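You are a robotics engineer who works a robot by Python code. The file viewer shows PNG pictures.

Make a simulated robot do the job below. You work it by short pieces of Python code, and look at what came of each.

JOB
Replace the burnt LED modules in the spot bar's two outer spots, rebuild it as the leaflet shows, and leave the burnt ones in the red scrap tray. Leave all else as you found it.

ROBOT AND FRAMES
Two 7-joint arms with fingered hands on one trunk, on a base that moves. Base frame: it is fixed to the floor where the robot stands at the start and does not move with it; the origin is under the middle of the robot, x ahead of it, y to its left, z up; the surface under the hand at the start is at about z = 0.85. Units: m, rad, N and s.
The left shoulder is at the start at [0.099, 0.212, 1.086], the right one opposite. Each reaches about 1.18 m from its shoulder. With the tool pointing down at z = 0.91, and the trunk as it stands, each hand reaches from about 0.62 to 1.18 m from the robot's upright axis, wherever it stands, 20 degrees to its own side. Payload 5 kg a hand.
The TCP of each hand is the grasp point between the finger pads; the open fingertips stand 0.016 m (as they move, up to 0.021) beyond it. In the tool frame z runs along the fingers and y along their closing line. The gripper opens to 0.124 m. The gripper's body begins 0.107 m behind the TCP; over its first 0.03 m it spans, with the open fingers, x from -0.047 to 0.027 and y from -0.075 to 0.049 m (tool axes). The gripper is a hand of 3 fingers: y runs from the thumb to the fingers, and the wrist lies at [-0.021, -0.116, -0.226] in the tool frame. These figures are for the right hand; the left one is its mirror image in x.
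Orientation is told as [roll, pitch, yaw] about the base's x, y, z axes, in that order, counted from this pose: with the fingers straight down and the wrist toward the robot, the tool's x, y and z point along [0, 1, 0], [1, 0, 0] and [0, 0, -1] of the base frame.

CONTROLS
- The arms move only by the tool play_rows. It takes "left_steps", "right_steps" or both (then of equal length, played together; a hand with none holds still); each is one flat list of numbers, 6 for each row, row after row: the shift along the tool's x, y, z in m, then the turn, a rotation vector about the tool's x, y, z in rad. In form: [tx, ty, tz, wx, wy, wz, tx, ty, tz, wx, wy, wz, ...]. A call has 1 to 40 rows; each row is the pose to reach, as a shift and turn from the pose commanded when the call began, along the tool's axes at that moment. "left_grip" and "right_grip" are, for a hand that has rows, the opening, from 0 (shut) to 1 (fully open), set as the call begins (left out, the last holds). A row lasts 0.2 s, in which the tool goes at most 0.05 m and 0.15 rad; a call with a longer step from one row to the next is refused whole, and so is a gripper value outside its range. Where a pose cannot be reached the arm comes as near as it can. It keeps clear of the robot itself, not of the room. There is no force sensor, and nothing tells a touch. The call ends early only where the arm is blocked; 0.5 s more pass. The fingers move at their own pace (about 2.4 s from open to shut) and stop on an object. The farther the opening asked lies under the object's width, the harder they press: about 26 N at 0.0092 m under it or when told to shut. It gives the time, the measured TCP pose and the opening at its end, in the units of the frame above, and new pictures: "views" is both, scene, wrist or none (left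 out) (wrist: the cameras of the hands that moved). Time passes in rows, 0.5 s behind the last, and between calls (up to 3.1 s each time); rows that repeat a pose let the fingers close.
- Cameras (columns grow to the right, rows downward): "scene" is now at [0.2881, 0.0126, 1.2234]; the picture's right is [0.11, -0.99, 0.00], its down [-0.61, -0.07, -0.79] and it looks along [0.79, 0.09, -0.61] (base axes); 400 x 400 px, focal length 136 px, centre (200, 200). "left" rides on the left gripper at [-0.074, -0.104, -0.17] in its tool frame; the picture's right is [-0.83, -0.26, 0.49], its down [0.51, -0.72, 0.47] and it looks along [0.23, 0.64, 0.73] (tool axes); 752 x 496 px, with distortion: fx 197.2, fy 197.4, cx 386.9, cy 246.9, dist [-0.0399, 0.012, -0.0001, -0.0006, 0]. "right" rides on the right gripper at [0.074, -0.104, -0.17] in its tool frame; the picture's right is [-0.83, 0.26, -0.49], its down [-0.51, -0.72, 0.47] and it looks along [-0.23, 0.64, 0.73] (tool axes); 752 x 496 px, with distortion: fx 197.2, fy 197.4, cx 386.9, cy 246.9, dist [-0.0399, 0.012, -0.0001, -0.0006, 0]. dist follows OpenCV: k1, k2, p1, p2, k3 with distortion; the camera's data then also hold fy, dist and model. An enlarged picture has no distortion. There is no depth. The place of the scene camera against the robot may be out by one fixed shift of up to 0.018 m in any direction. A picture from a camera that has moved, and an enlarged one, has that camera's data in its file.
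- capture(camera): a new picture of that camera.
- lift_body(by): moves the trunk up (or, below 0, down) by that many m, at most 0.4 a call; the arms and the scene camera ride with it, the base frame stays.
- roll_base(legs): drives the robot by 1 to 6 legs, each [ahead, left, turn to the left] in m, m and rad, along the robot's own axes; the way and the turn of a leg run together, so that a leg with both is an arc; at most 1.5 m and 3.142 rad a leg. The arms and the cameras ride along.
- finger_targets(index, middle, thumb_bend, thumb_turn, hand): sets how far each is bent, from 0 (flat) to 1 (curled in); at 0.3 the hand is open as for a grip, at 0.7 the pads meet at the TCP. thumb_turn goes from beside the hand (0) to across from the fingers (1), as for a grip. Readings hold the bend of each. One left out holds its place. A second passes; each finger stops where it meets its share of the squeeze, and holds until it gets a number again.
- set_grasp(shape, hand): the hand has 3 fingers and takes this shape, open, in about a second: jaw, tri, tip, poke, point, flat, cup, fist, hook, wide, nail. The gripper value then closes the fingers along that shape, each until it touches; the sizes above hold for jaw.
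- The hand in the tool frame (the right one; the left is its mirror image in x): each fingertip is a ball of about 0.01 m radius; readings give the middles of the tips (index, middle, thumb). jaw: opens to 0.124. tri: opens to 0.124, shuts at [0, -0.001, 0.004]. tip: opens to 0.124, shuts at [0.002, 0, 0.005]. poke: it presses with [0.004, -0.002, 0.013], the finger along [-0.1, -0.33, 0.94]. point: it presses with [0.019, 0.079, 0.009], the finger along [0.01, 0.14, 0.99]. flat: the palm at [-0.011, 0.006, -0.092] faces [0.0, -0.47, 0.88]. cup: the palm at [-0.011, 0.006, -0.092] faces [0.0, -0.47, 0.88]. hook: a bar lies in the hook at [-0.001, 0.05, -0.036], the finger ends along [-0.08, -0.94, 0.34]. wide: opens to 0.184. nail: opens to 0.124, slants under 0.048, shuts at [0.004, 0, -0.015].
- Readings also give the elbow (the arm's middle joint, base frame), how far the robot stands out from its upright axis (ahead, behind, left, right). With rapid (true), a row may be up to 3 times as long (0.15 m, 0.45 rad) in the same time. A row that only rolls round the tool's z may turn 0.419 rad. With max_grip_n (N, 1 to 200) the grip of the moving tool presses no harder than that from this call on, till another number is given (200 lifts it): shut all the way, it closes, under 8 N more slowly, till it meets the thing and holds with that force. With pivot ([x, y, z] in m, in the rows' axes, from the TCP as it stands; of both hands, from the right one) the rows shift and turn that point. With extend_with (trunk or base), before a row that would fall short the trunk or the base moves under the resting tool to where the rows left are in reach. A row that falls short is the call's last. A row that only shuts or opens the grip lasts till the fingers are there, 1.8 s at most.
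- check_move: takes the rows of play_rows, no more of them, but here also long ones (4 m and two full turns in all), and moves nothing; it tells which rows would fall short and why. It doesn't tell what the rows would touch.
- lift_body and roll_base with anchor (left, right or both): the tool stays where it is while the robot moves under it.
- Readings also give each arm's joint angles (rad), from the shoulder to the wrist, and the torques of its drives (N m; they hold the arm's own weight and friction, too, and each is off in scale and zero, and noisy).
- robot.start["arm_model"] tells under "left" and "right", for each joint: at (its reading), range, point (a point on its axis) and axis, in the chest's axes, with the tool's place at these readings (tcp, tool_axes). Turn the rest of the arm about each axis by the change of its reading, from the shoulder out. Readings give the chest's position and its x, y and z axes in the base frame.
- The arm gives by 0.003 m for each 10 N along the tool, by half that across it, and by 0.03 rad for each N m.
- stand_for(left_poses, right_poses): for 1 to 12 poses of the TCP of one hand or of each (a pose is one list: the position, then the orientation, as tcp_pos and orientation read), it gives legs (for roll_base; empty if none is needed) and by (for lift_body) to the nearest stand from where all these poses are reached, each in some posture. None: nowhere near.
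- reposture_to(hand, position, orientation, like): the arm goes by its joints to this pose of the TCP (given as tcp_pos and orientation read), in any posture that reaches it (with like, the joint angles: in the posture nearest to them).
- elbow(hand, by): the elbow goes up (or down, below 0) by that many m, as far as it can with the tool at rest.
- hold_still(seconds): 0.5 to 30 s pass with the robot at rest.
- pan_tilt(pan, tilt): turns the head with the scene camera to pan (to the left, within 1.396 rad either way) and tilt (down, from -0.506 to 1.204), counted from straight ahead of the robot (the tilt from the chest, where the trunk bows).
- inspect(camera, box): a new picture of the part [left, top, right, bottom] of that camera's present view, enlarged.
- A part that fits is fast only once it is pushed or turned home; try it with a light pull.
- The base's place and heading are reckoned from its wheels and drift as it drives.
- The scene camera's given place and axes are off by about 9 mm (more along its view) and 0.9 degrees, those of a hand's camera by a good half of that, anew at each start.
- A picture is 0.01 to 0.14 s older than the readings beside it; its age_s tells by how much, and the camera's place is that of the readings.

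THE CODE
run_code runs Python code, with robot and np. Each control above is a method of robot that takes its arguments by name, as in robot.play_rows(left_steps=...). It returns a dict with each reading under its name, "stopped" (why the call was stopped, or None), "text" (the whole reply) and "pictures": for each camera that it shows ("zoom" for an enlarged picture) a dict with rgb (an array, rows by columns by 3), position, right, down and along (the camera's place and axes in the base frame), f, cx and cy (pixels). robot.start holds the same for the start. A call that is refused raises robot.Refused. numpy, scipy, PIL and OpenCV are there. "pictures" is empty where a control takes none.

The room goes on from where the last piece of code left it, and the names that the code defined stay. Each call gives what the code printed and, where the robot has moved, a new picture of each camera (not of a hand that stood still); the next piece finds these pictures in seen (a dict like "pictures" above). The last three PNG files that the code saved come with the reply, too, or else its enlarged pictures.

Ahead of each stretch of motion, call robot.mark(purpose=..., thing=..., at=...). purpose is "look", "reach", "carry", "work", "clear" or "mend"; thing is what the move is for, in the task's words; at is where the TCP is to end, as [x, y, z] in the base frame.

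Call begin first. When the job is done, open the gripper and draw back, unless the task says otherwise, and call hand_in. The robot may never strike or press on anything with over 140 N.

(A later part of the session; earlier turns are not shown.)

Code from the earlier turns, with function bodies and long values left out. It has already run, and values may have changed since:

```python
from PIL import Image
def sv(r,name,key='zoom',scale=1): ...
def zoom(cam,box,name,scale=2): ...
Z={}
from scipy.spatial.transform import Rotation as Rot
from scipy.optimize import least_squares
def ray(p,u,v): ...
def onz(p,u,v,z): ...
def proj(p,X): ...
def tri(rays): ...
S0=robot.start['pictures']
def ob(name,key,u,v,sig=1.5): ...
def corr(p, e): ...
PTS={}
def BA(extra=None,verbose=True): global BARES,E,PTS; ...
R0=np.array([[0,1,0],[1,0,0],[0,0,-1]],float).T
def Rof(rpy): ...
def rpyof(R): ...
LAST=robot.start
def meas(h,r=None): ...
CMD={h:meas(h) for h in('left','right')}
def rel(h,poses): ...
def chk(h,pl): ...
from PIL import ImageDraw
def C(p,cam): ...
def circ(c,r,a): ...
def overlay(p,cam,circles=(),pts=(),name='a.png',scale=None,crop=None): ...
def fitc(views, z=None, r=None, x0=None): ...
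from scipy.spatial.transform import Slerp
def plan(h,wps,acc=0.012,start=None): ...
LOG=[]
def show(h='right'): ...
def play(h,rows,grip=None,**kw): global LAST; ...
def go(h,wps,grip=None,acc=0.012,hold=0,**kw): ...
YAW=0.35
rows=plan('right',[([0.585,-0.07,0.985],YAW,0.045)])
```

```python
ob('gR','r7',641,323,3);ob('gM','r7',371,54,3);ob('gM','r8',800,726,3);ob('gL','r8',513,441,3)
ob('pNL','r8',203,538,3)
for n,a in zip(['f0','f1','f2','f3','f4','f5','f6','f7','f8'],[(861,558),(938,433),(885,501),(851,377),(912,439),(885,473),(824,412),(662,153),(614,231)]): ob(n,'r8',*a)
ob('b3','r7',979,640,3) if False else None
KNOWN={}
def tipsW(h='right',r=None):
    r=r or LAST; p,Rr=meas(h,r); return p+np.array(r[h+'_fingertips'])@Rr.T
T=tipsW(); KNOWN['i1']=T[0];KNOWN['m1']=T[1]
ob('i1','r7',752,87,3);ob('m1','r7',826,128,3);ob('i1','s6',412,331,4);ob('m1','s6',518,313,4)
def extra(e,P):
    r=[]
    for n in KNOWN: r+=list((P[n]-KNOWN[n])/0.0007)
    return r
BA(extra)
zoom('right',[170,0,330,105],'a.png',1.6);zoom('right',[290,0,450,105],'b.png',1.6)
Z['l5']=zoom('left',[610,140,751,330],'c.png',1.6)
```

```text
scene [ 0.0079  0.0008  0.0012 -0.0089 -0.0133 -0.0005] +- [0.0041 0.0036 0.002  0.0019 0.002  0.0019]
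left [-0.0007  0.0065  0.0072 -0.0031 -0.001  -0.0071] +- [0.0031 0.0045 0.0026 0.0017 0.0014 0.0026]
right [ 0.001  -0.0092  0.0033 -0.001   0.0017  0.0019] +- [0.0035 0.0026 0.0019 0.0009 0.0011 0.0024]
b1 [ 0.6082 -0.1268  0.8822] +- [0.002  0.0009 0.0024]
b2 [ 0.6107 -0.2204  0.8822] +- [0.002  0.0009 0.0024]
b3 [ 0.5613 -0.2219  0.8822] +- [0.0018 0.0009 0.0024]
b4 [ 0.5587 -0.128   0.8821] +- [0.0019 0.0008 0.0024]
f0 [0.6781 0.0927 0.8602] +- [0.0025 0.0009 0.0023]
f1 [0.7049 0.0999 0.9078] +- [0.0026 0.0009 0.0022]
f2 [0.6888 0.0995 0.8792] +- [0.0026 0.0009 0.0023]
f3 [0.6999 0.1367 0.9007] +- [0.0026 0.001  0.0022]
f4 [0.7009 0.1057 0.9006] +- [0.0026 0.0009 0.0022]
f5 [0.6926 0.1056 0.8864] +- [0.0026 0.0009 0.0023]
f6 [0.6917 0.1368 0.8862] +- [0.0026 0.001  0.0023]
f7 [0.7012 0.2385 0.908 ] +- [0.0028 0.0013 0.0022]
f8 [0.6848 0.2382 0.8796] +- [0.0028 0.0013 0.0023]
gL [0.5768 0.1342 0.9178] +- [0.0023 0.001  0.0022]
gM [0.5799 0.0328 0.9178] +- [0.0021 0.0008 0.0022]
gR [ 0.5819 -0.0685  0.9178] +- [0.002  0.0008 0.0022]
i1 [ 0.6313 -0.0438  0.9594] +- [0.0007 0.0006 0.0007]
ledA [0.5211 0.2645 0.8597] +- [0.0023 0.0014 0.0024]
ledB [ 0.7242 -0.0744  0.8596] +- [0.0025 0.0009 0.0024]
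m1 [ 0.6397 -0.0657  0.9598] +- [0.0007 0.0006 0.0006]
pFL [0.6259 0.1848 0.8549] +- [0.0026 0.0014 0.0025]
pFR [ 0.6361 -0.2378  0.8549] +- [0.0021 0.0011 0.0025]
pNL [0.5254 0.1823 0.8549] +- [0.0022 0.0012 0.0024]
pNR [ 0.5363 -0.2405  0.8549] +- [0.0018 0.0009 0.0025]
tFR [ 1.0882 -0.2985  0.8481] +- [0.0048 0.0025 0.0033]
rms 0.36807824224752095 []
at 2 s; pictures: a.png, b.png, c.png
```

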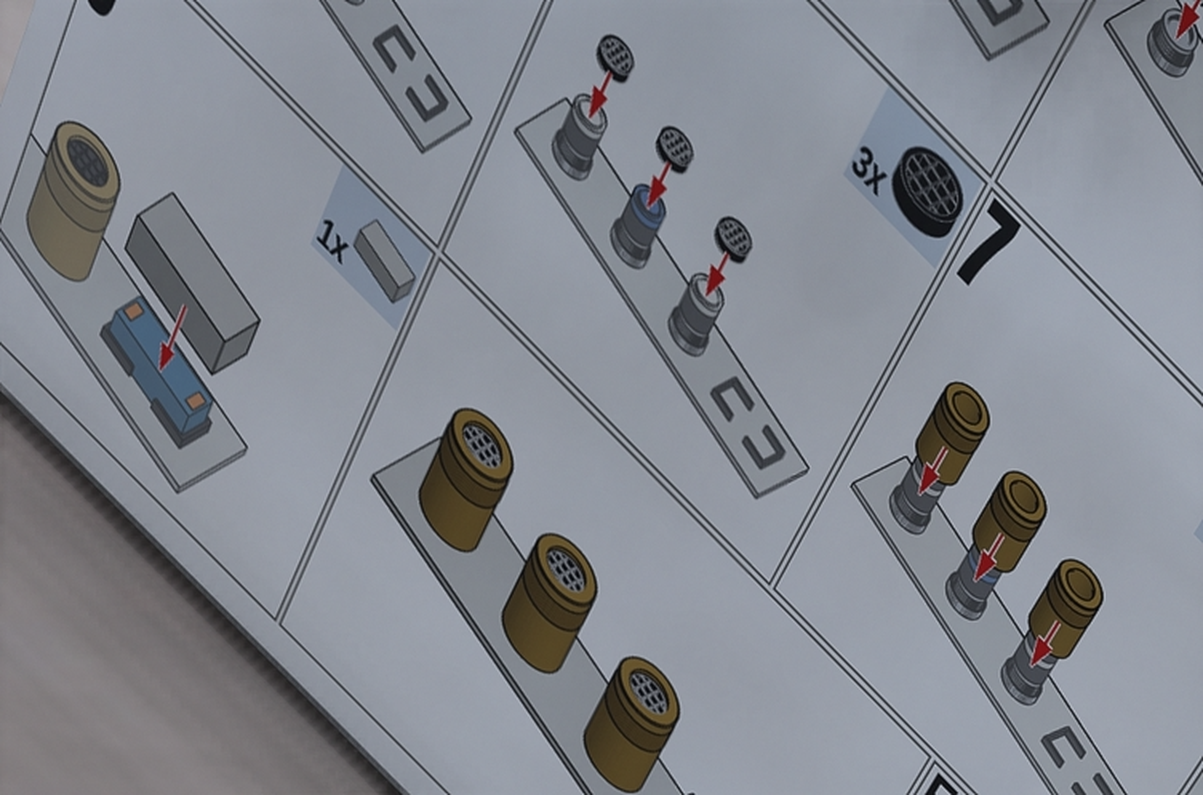

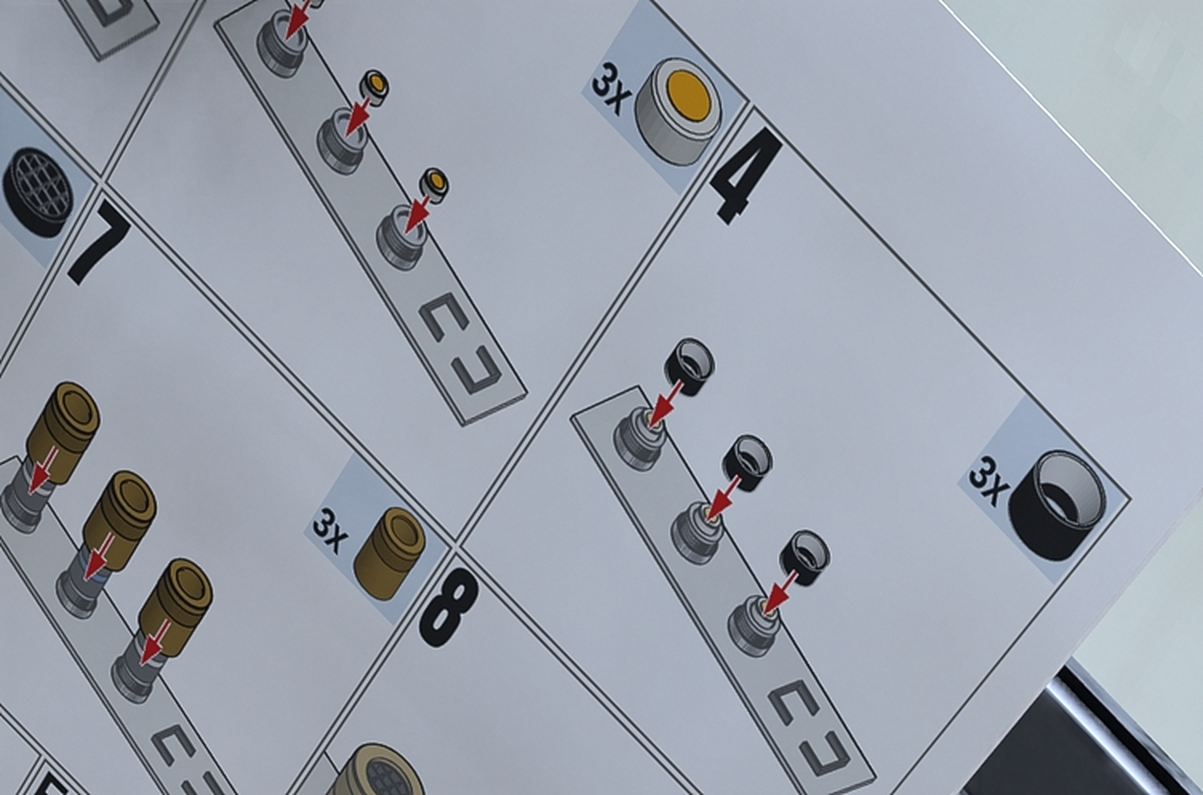

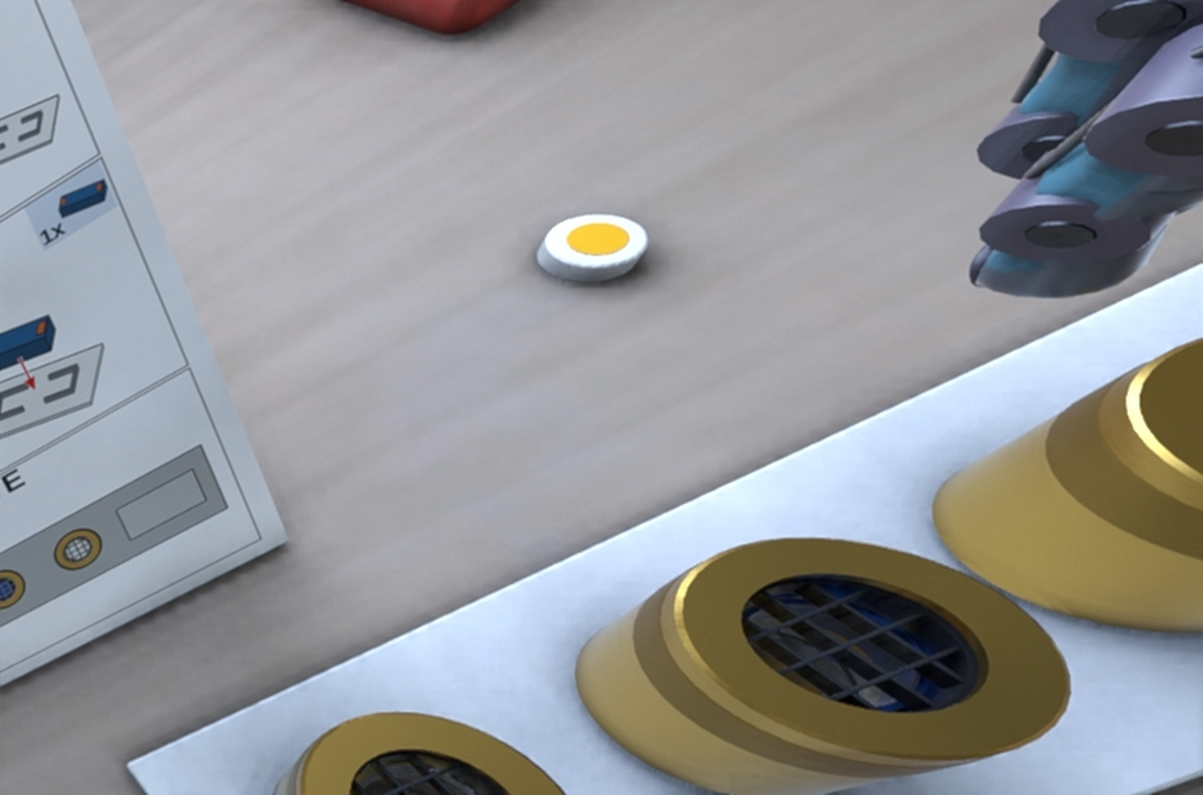

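```python
RY=Rof([0,0,YAW])
def tcp_for(c,z,off=(-0.002,0.001),R=None):
    R=RY if R is None else R
    p=np.array([c[0],c[1],z])-R[:,0]*off[0]-R[:,1]*off[1]; p[2]=z; return p
cR=PTS['gR'][:2].copy()
g=tcp_for(cR,0.902)
robot.mark(purpose='reach',thing='brass sleeve of the right spot',at=list(g))
go('right',[(g+[0,0,0.035],YAW,0.03,0.015),(g,YAW,0.02)])
play('right',[CMD['right']],grip=0.0,max_grip_n=15)
def tipcirc():
    t=np.array(LAST['right_fingertips']); A=2*(t[1:,:2]-t[0,:2]); b=(t[1:,:2]**2).sum(1)-(t[0,:2]**2).sum()
    c=np.linalg.solve(A,b); return c,np.linalg.norm(t[0,:2]-c)
print(tipcirc())
Z['r9']=zoom('right',[310,220,460,370],'a.png',1.6)
Z['s7']=zoom('scene',[205,195,272,262],'b.png',2.5)
```

```text
t 3.7 tcp [ 0.5802 -0.0672  0.9009] rpy [-0.004, 0.002, 0.349] err [-0.0001 -0.0002 -0.0011] w 0.0858 stopped None
 tips [[0.0077, 0.0518, 0.0049], [-0.015, 0.0523, 0.0049], [-0.0003, -0.0525, 0.0034]] bend [0.43, 0.43, 0.42, 0.99]
 q [1.758, 0.789, -0.97, 2.423, -2.173, 1.689, -2.112] tau [31.25, 6.6, 13.66, 1.97, -1.05, -0.84, 0.21] elbow [0.4307, -0.5286, 0.9498] chest [0.0823, 0.001, 1.0983]
t 6.2 tcp [ 0.5801 -0.0671  0.9012] rpy [-0.004, 0.002, 0.348] err [-0.0002 -0.0001 -0.0008] w 0.0462 stopped None
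 tips [[0.0085, 0.0352, 0.0052], [-0.0163, 0.0334, 0.0048], [0.0004, -0.033, 0.0035]] bend [0.54, 0.54, 0.56, 1.0]
 q [1.758, 0.789, -0.97, 2.424, -2.175, 1.689, -2.11] tau [31.14, 5.84, 12.91, 2.03, -0.56, -0.59, 0.22] elbow [0.4307, -0.5286, 0.9498] chest [0.0825, 0.001, 1.0983]
(array([-0.0015,  0.0018]), np.float64(0.03486578152050648))
at 6 s; pictures: scene, right, a.png, b.png
```

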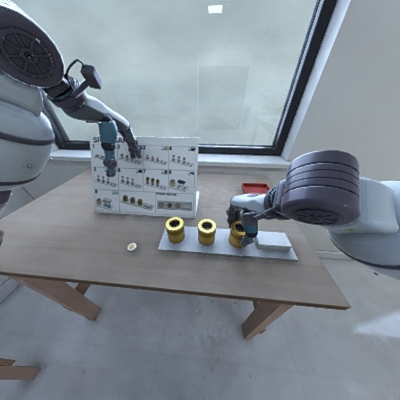

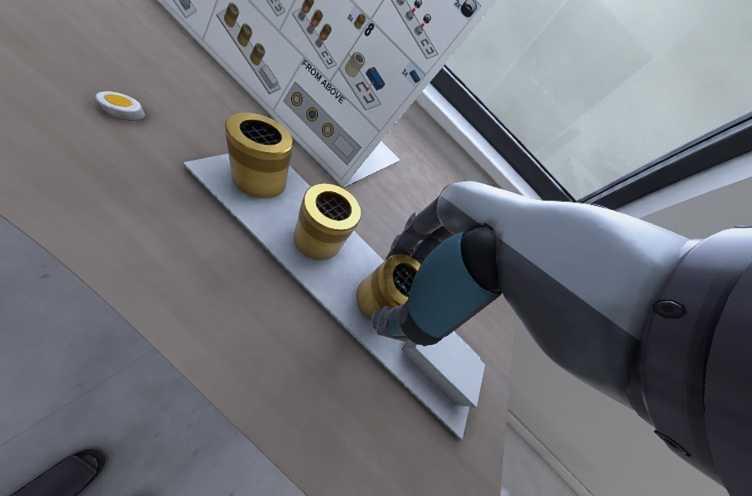

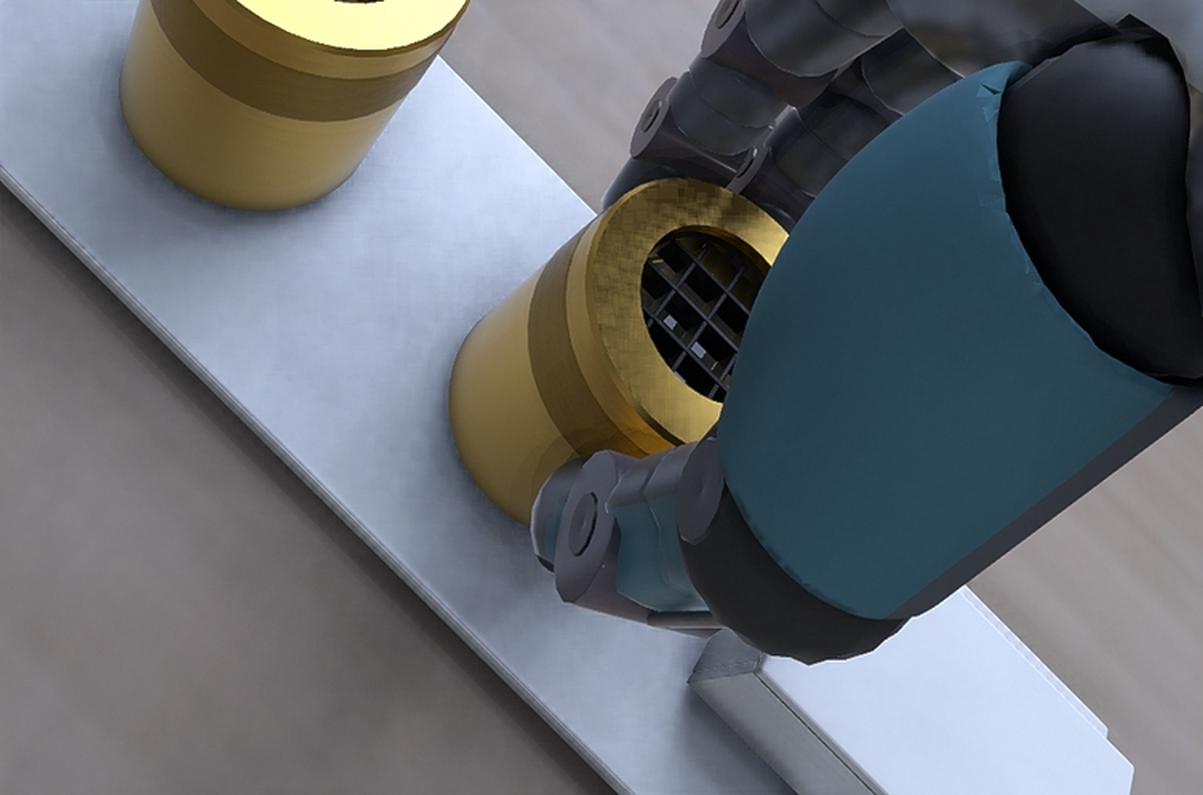

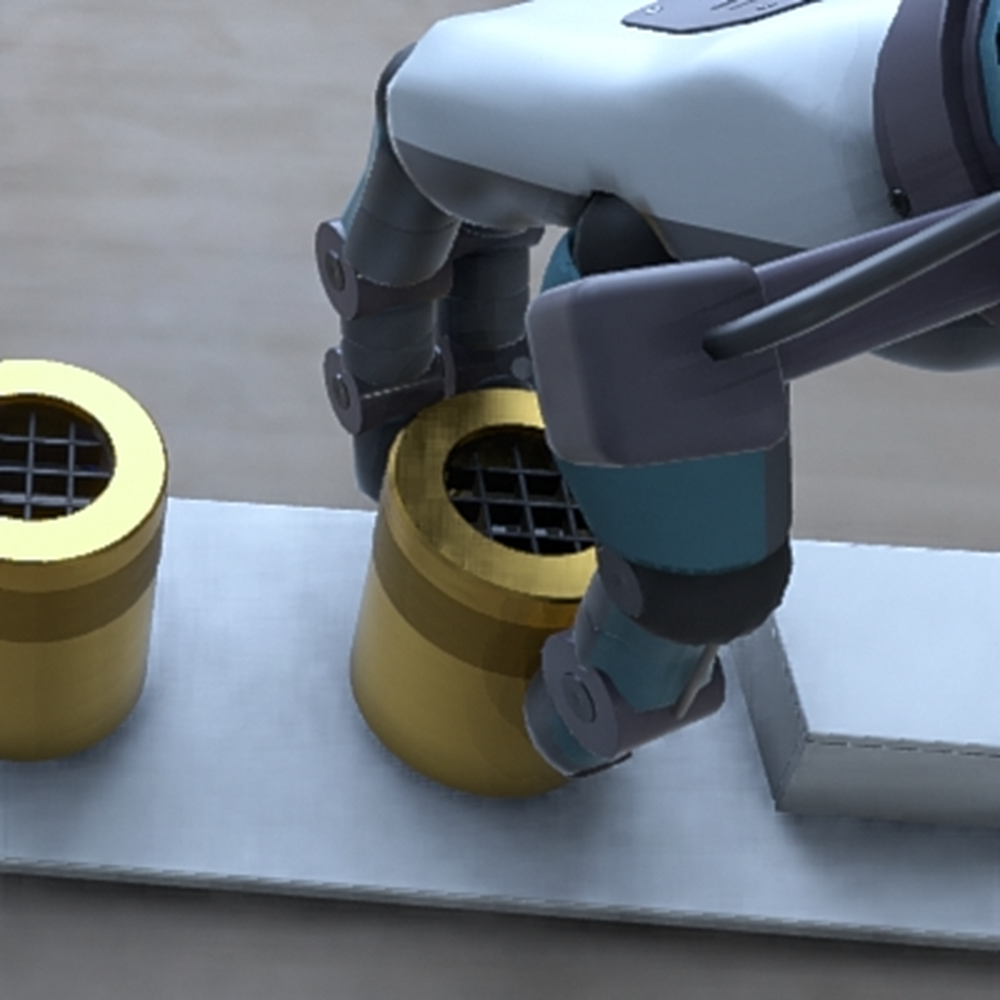

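```python
GR_sleeve=meas('right'); g_sl=CMD['right'][0].copy()
robot.mark(purpose='carry',thing='brass sleeve of the right spot',at=[0.712,-0.19,0.897])
go('right',[(g_sl+[0,0,0.012],YAW,0.004)],acc=0.004)
print(tipcirc())
Z['r10']=zoom('right',[310,220,460,370],'a.png',1.6)
Z['s8']=zoom('scene',[205,195,272,262],'b.png',2.5)
```

```text
t 7.3 tcp [ 0.5808 -0.0666  0.9077] rpy [-0.004, 0.005, 0.347] err [ 0.0005  0.0004 -0.0063] w 0.0436 stopped None
 tips [[0.0102, 0.0342, 0.0052], [-0.0166, 0.0325, 0.006], [0.0005, -0.0329, 0.0035]] bend [0.54, 0.54, 0.56, 1.0]
 q [1.768, 0.785, -0.963, 2.423, -2.157, 1.698, -2.11] tau [39.81, 5.28, 20.19, 1.4, -2.55, -1.68, 0.35] elbow [0.433, -0.5296, 0.9527] chest [0.0837, 0.0004, 1.0986]
(array([-0.0012,  0.0016]), np.float64(0.034535962829987145))
at 7 s; pictures: scene, right, a.png, b.png
```

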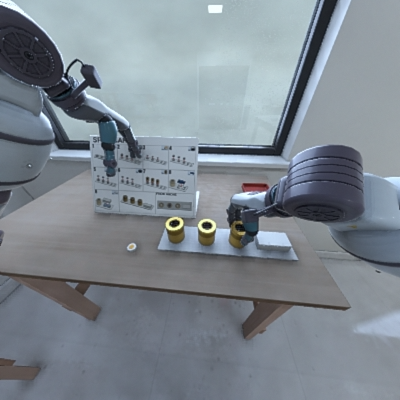

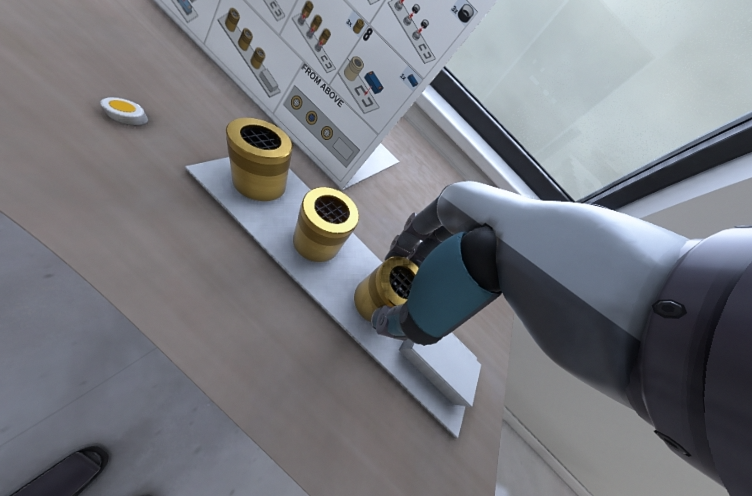

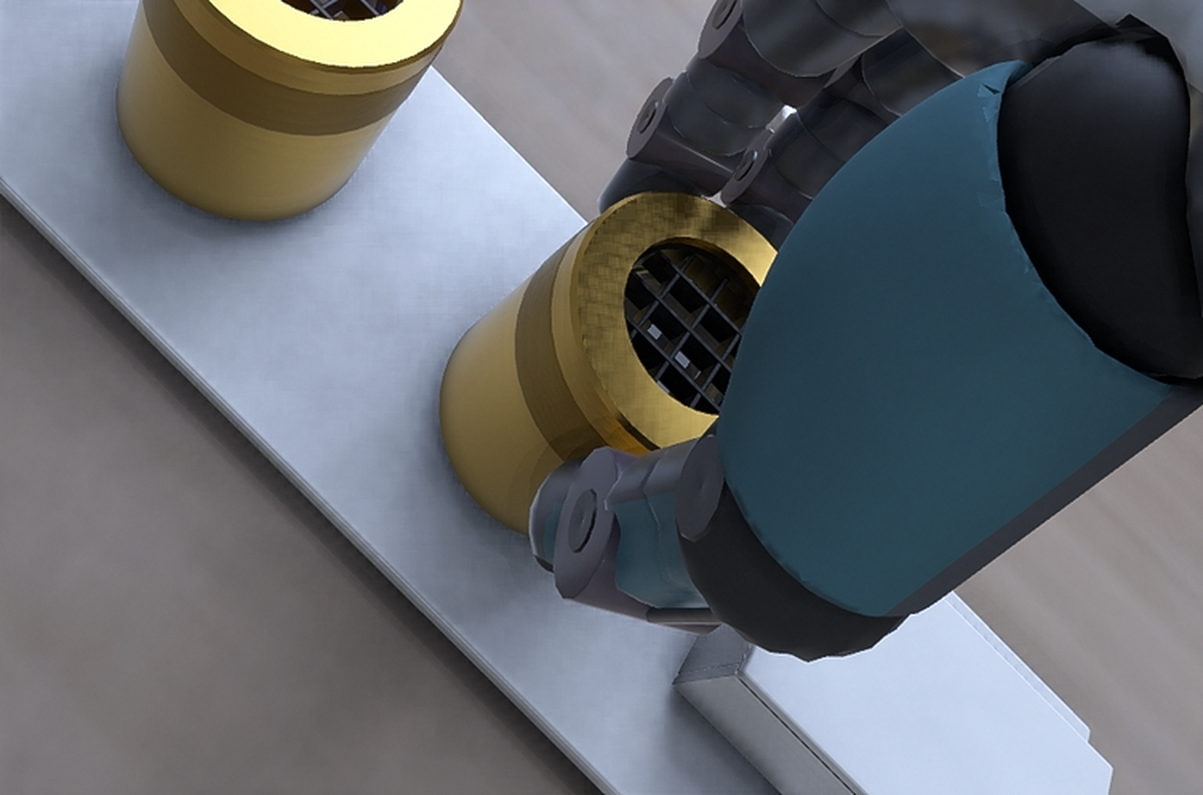

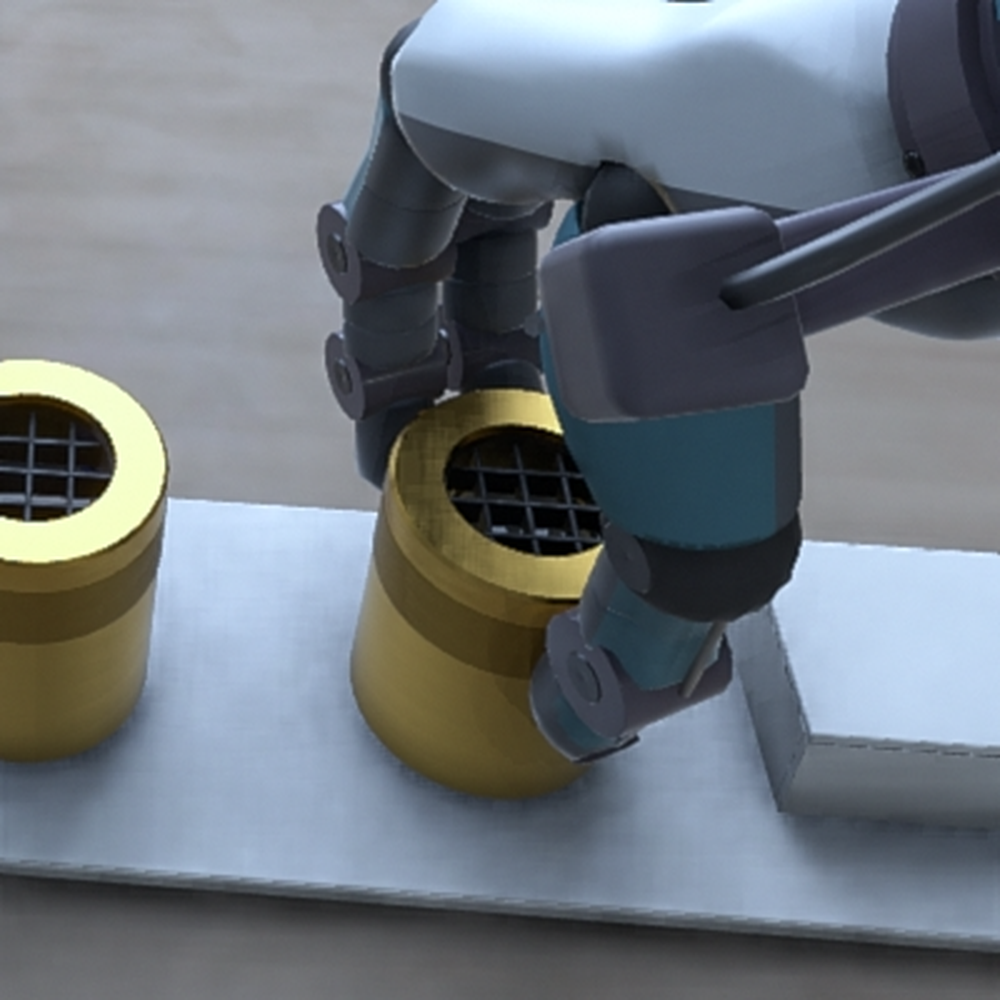

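```python
zoom('right',[255,0,380,82],'a.png',1.6)
zoom('scene',[135,160,175,200],'b.png',2.5)
zoom('scene',[88,135,148,195],'c.png',2.5)
```

```text
at 7 s; pictures: a.png, b.png, c.png
```

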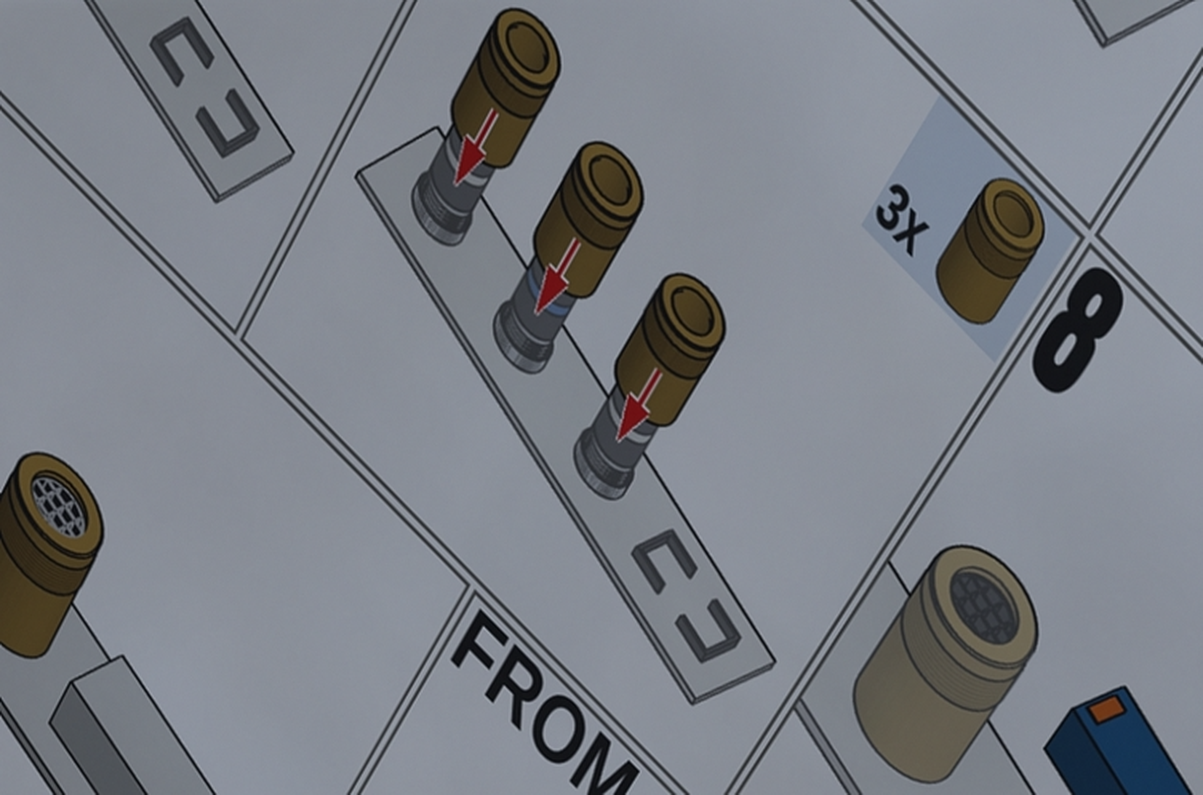

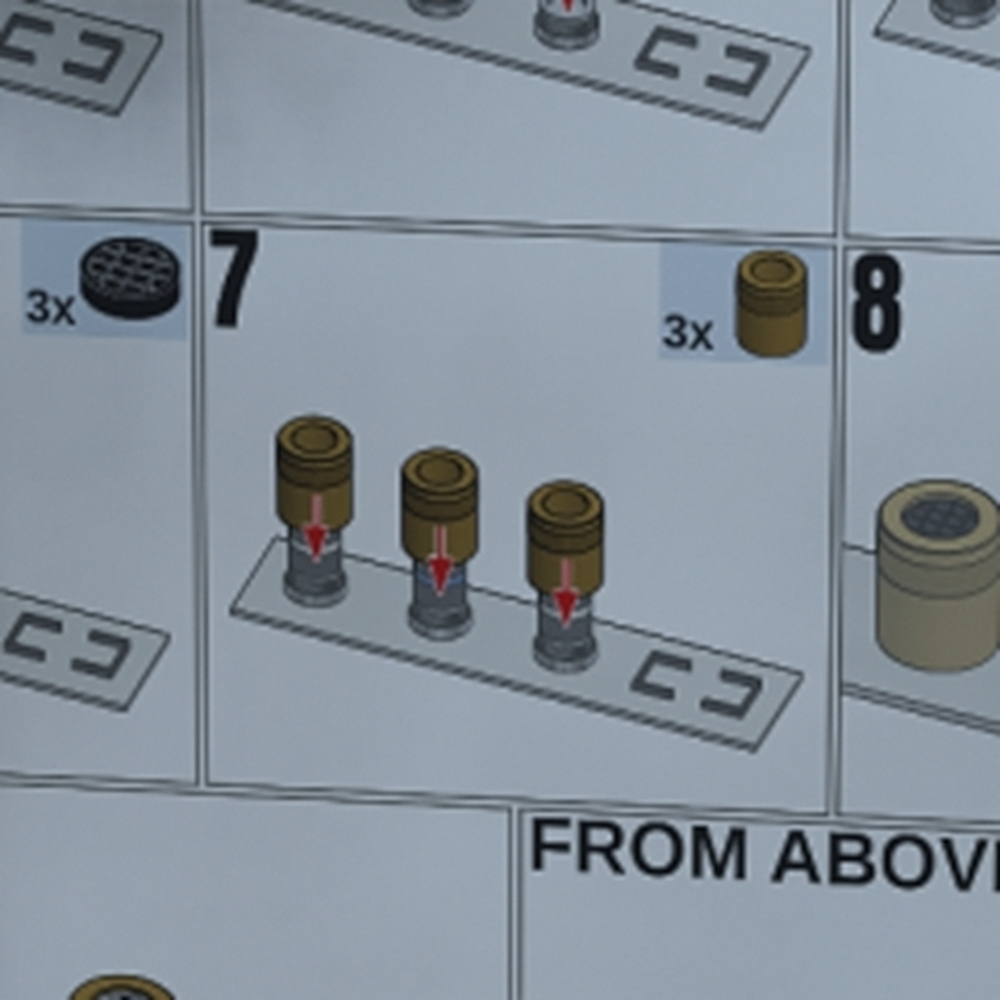

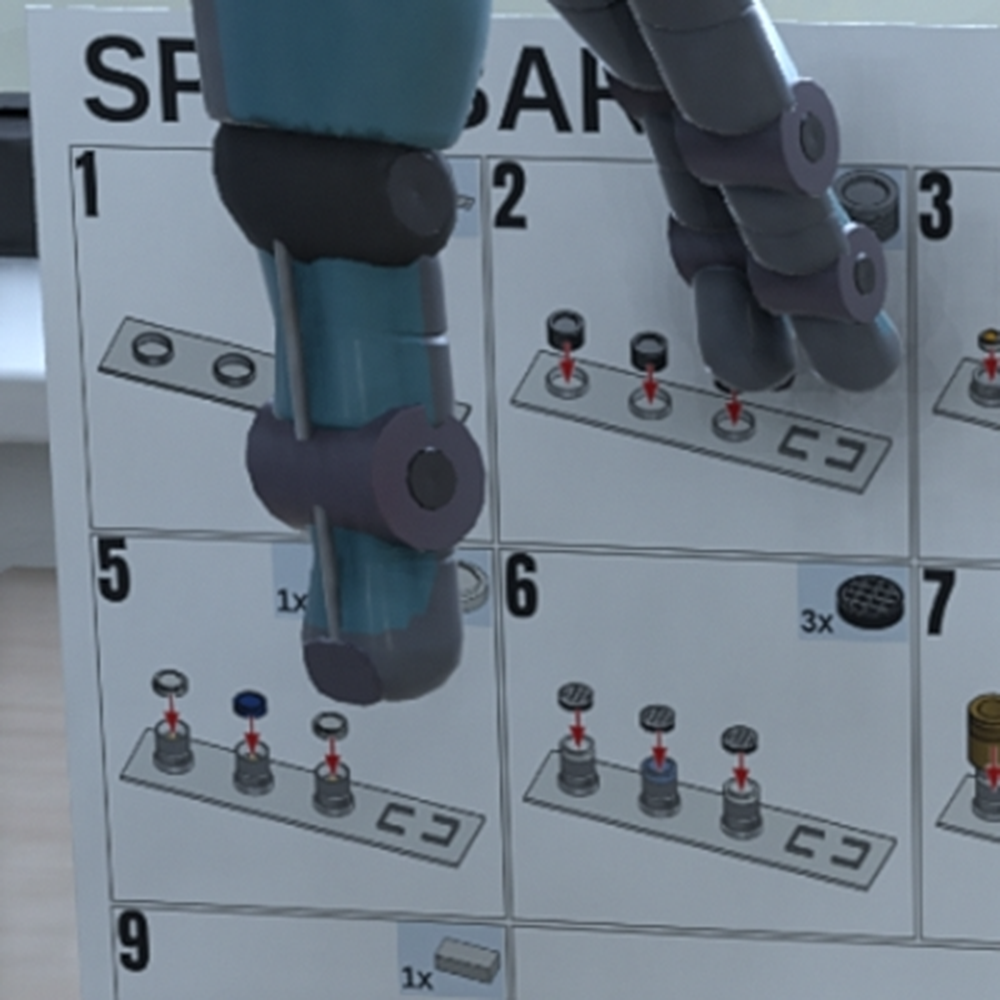

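```python
robot.mark(purpose='work',thing='brass sleeve of the right spot',at=list(g_sl+[0,0,0.018]))
p=CMD['right'][0].copy()
rows=[CMD['right']]*3+[(p+[0,0,dz],RY) for dz in (0.002,0.004,0.006)]
play('right',rows,grip=0.0,max_grip_n=200)
print(tipcirc())
Z['r10']=zoom('right',[310,220,460,370],'a.png',1.6)
Z['s8']=zoom('scene',[205,195,272,262],'b.png',2.5)
```

```text
t 8.8 tcp [ 0.5814 -0.068   0.9136] rpy [-0.003, 0.004, 0.349] err [ 0.0011 -0.001  -0.0064] w 0.0417 stopped None
 tips [[0.0089, 0.0337, 0.0054], [-0.0155, 0.0337, 0.0054], [0.0005, -0.0329, 0.0035]] bend [0.54, 0.55, 0.57, 1.0]
 q [1.778, 0.78, -0.96, 2.419, -2.145, 1.705, -2.11] tau [41.38, 5.72, 21.72, 1.57, -2.93, -1.64, 0.43] elbow [0.4355, -0.5274, 0.9597] chest [0.0841, 0.0005, 1.0986]
(array([-0.0033,  0.0014]), np.float64(0.03451880790497061))
at 9 s; pictures: scene, right, a.png, b.png
```

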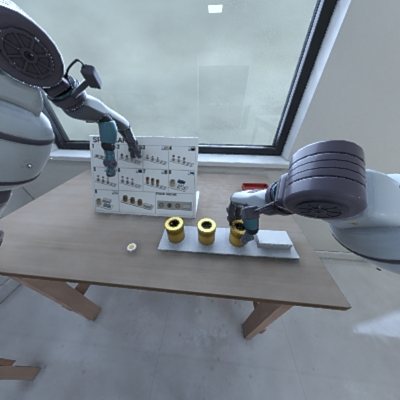

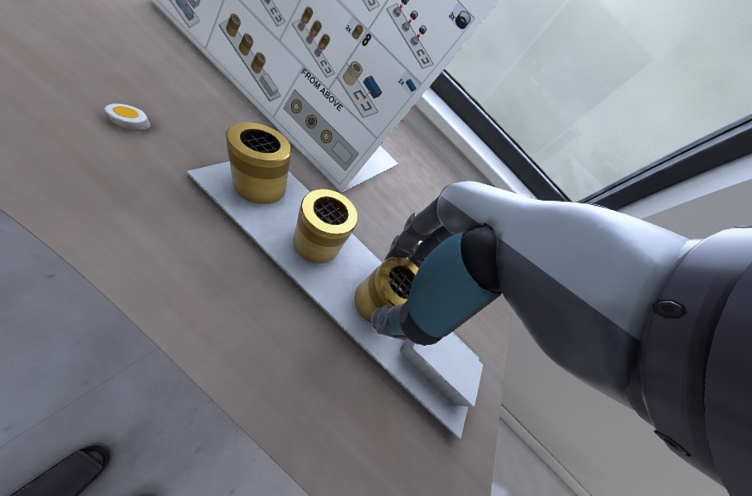

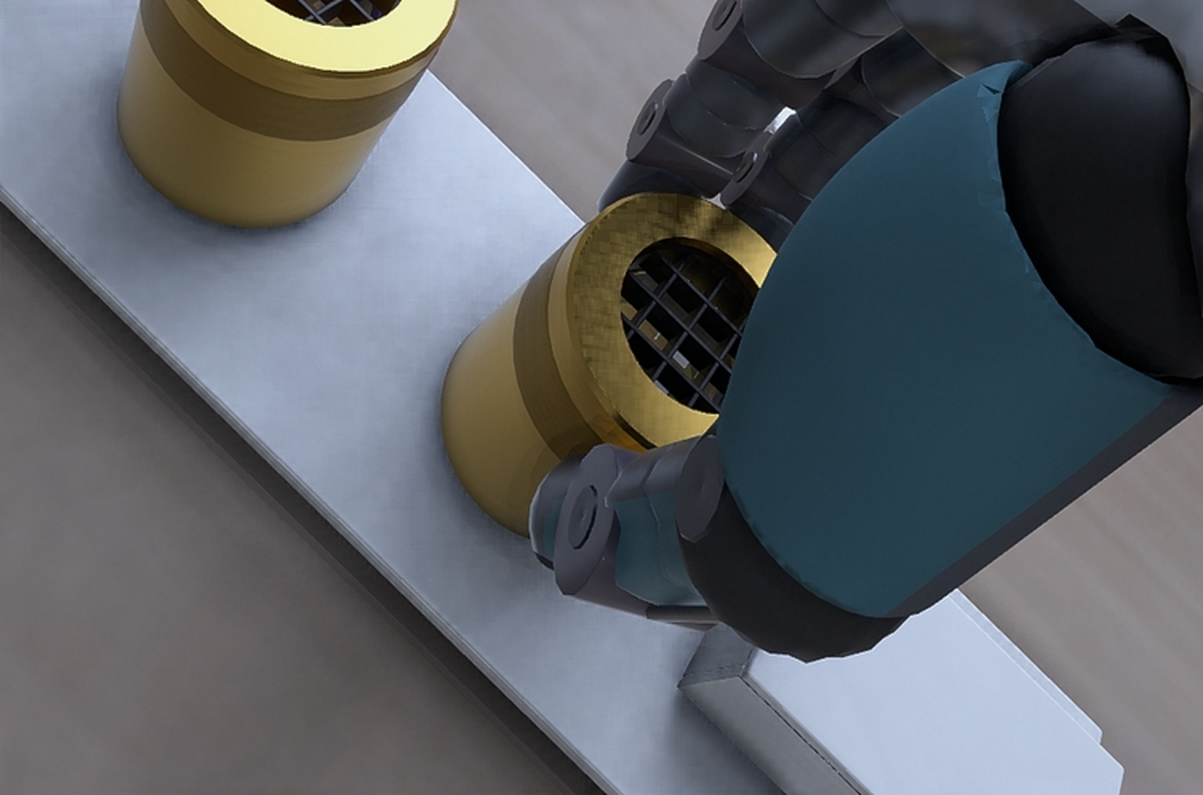

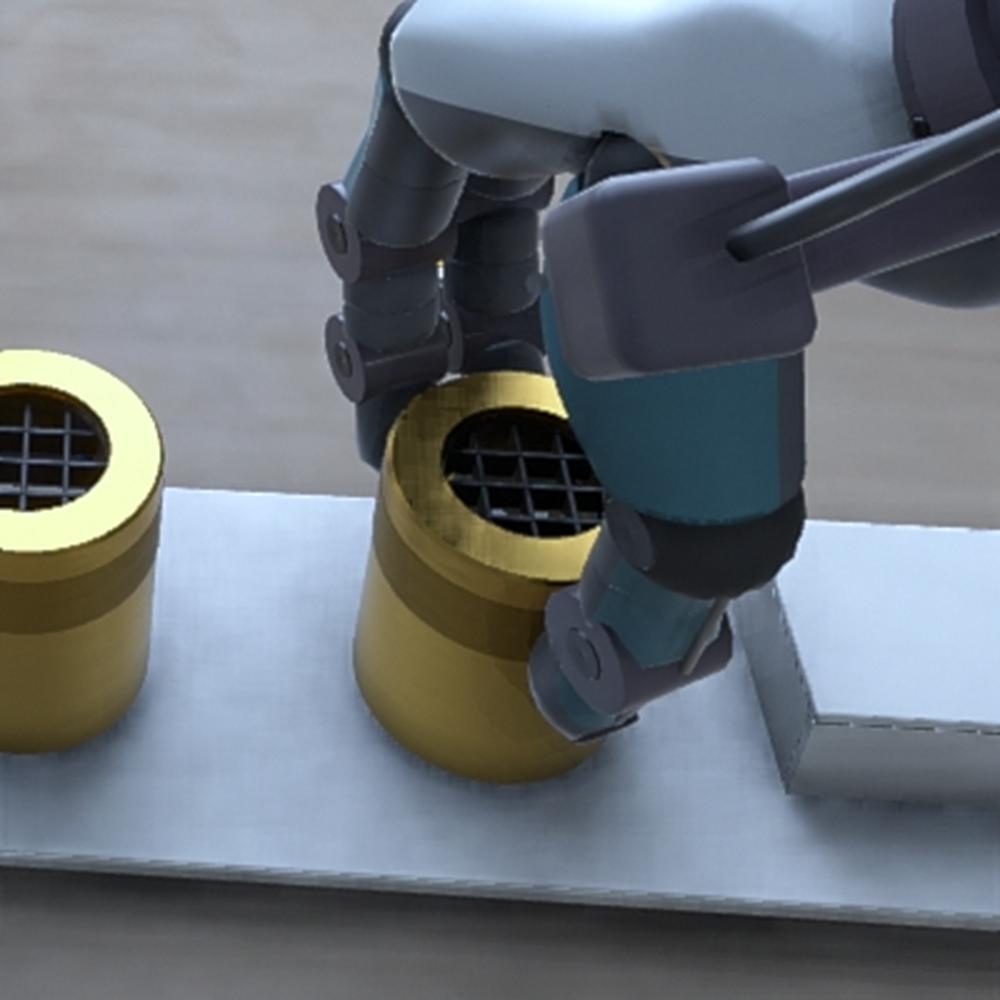

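```python
robot.mark(purpose='work',thing='brass sleeve of the right spot',at=list(g_sl+[0,0,0.005]))
p=CMD['right'][0].copy()
zN=0.9065
rows=[(np.r_[p[:2],z],RY) for z in np.linspace(p[2],zN,6)[1:]]
play('right',rows)
Z['s9']=zoom('scene',[150,190,305,290],'c.png',2.5)
cS=(p+RY@np.array([-0.002,0.0015,0]))[:2]
rows=[]
for a in (0.02,0.05,0.08,0.11,0.13):
    Rr=Rof([0,0,YAW+a]); rows.append((tcp_for(cS,zN,(-0.002,0.0015),Rr),Rr))
play('right',rows)
print(tipcirc())
Z['r10']=zoom('right',[310,220,460,370],'a.png',1.6)
Z['s10']=zoom('scene',[150,190,305,290],'b.png',2.5)
```

```text
t 10.2 tcp [ 0.5809 -0.0656  0.9069] rpy [-0.004, -0.001, 0.347] err [0.0006 0.0014 0.0004] w 0.0422 stopped None
 tips [[0.0089, 0.0328, 0.005], [-0.0155, 0.0337, 0.0054], [0.0005, -0.033, 0.0046]] bend [0.54, 0.55, 0.57, 1.0]
 q [1.766, 0.787, -0.965, 2.423, -2.164, 1.693, -2.112] tau [30.79, 5.5, 12.52, 2.06, -0.46, -0.53, 0.23] elbow [0.4321, -0.5304, 0.9567] chest [0.0822, -0.0003, 1.0984]
t 11.6 tcp [ 0.5815 -0.0679  0.9071] rpy [-0.004, -0.003, 0.467] err [ 0.0014 -0.0006  0.0006] w 0.0424 stopped None
 tips [[0.0087, 0.0331, 0.0048], [-0.0168, 0.0322, 0.0048], [0.0041, -0.0326, 0.0035]] bend [0.54, 0.55, 0.57, 1.0]
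 q [1.754, 0.817, -0.949, 2.41, -2.115, 1.609, -2.238] tau [28.71, 5.03, 11.88, 3.51, 0.24, -1.5, 0.13] elbow [0.4226, -0.5414, 0.9577] chest [0.0823, -0.0006, 1.0983]
(array([-0.0029,  0.0009]), np.float64(0.03423272146173709))
at 12 s; pictures: scene, right, c.png, a.png, b.png
```

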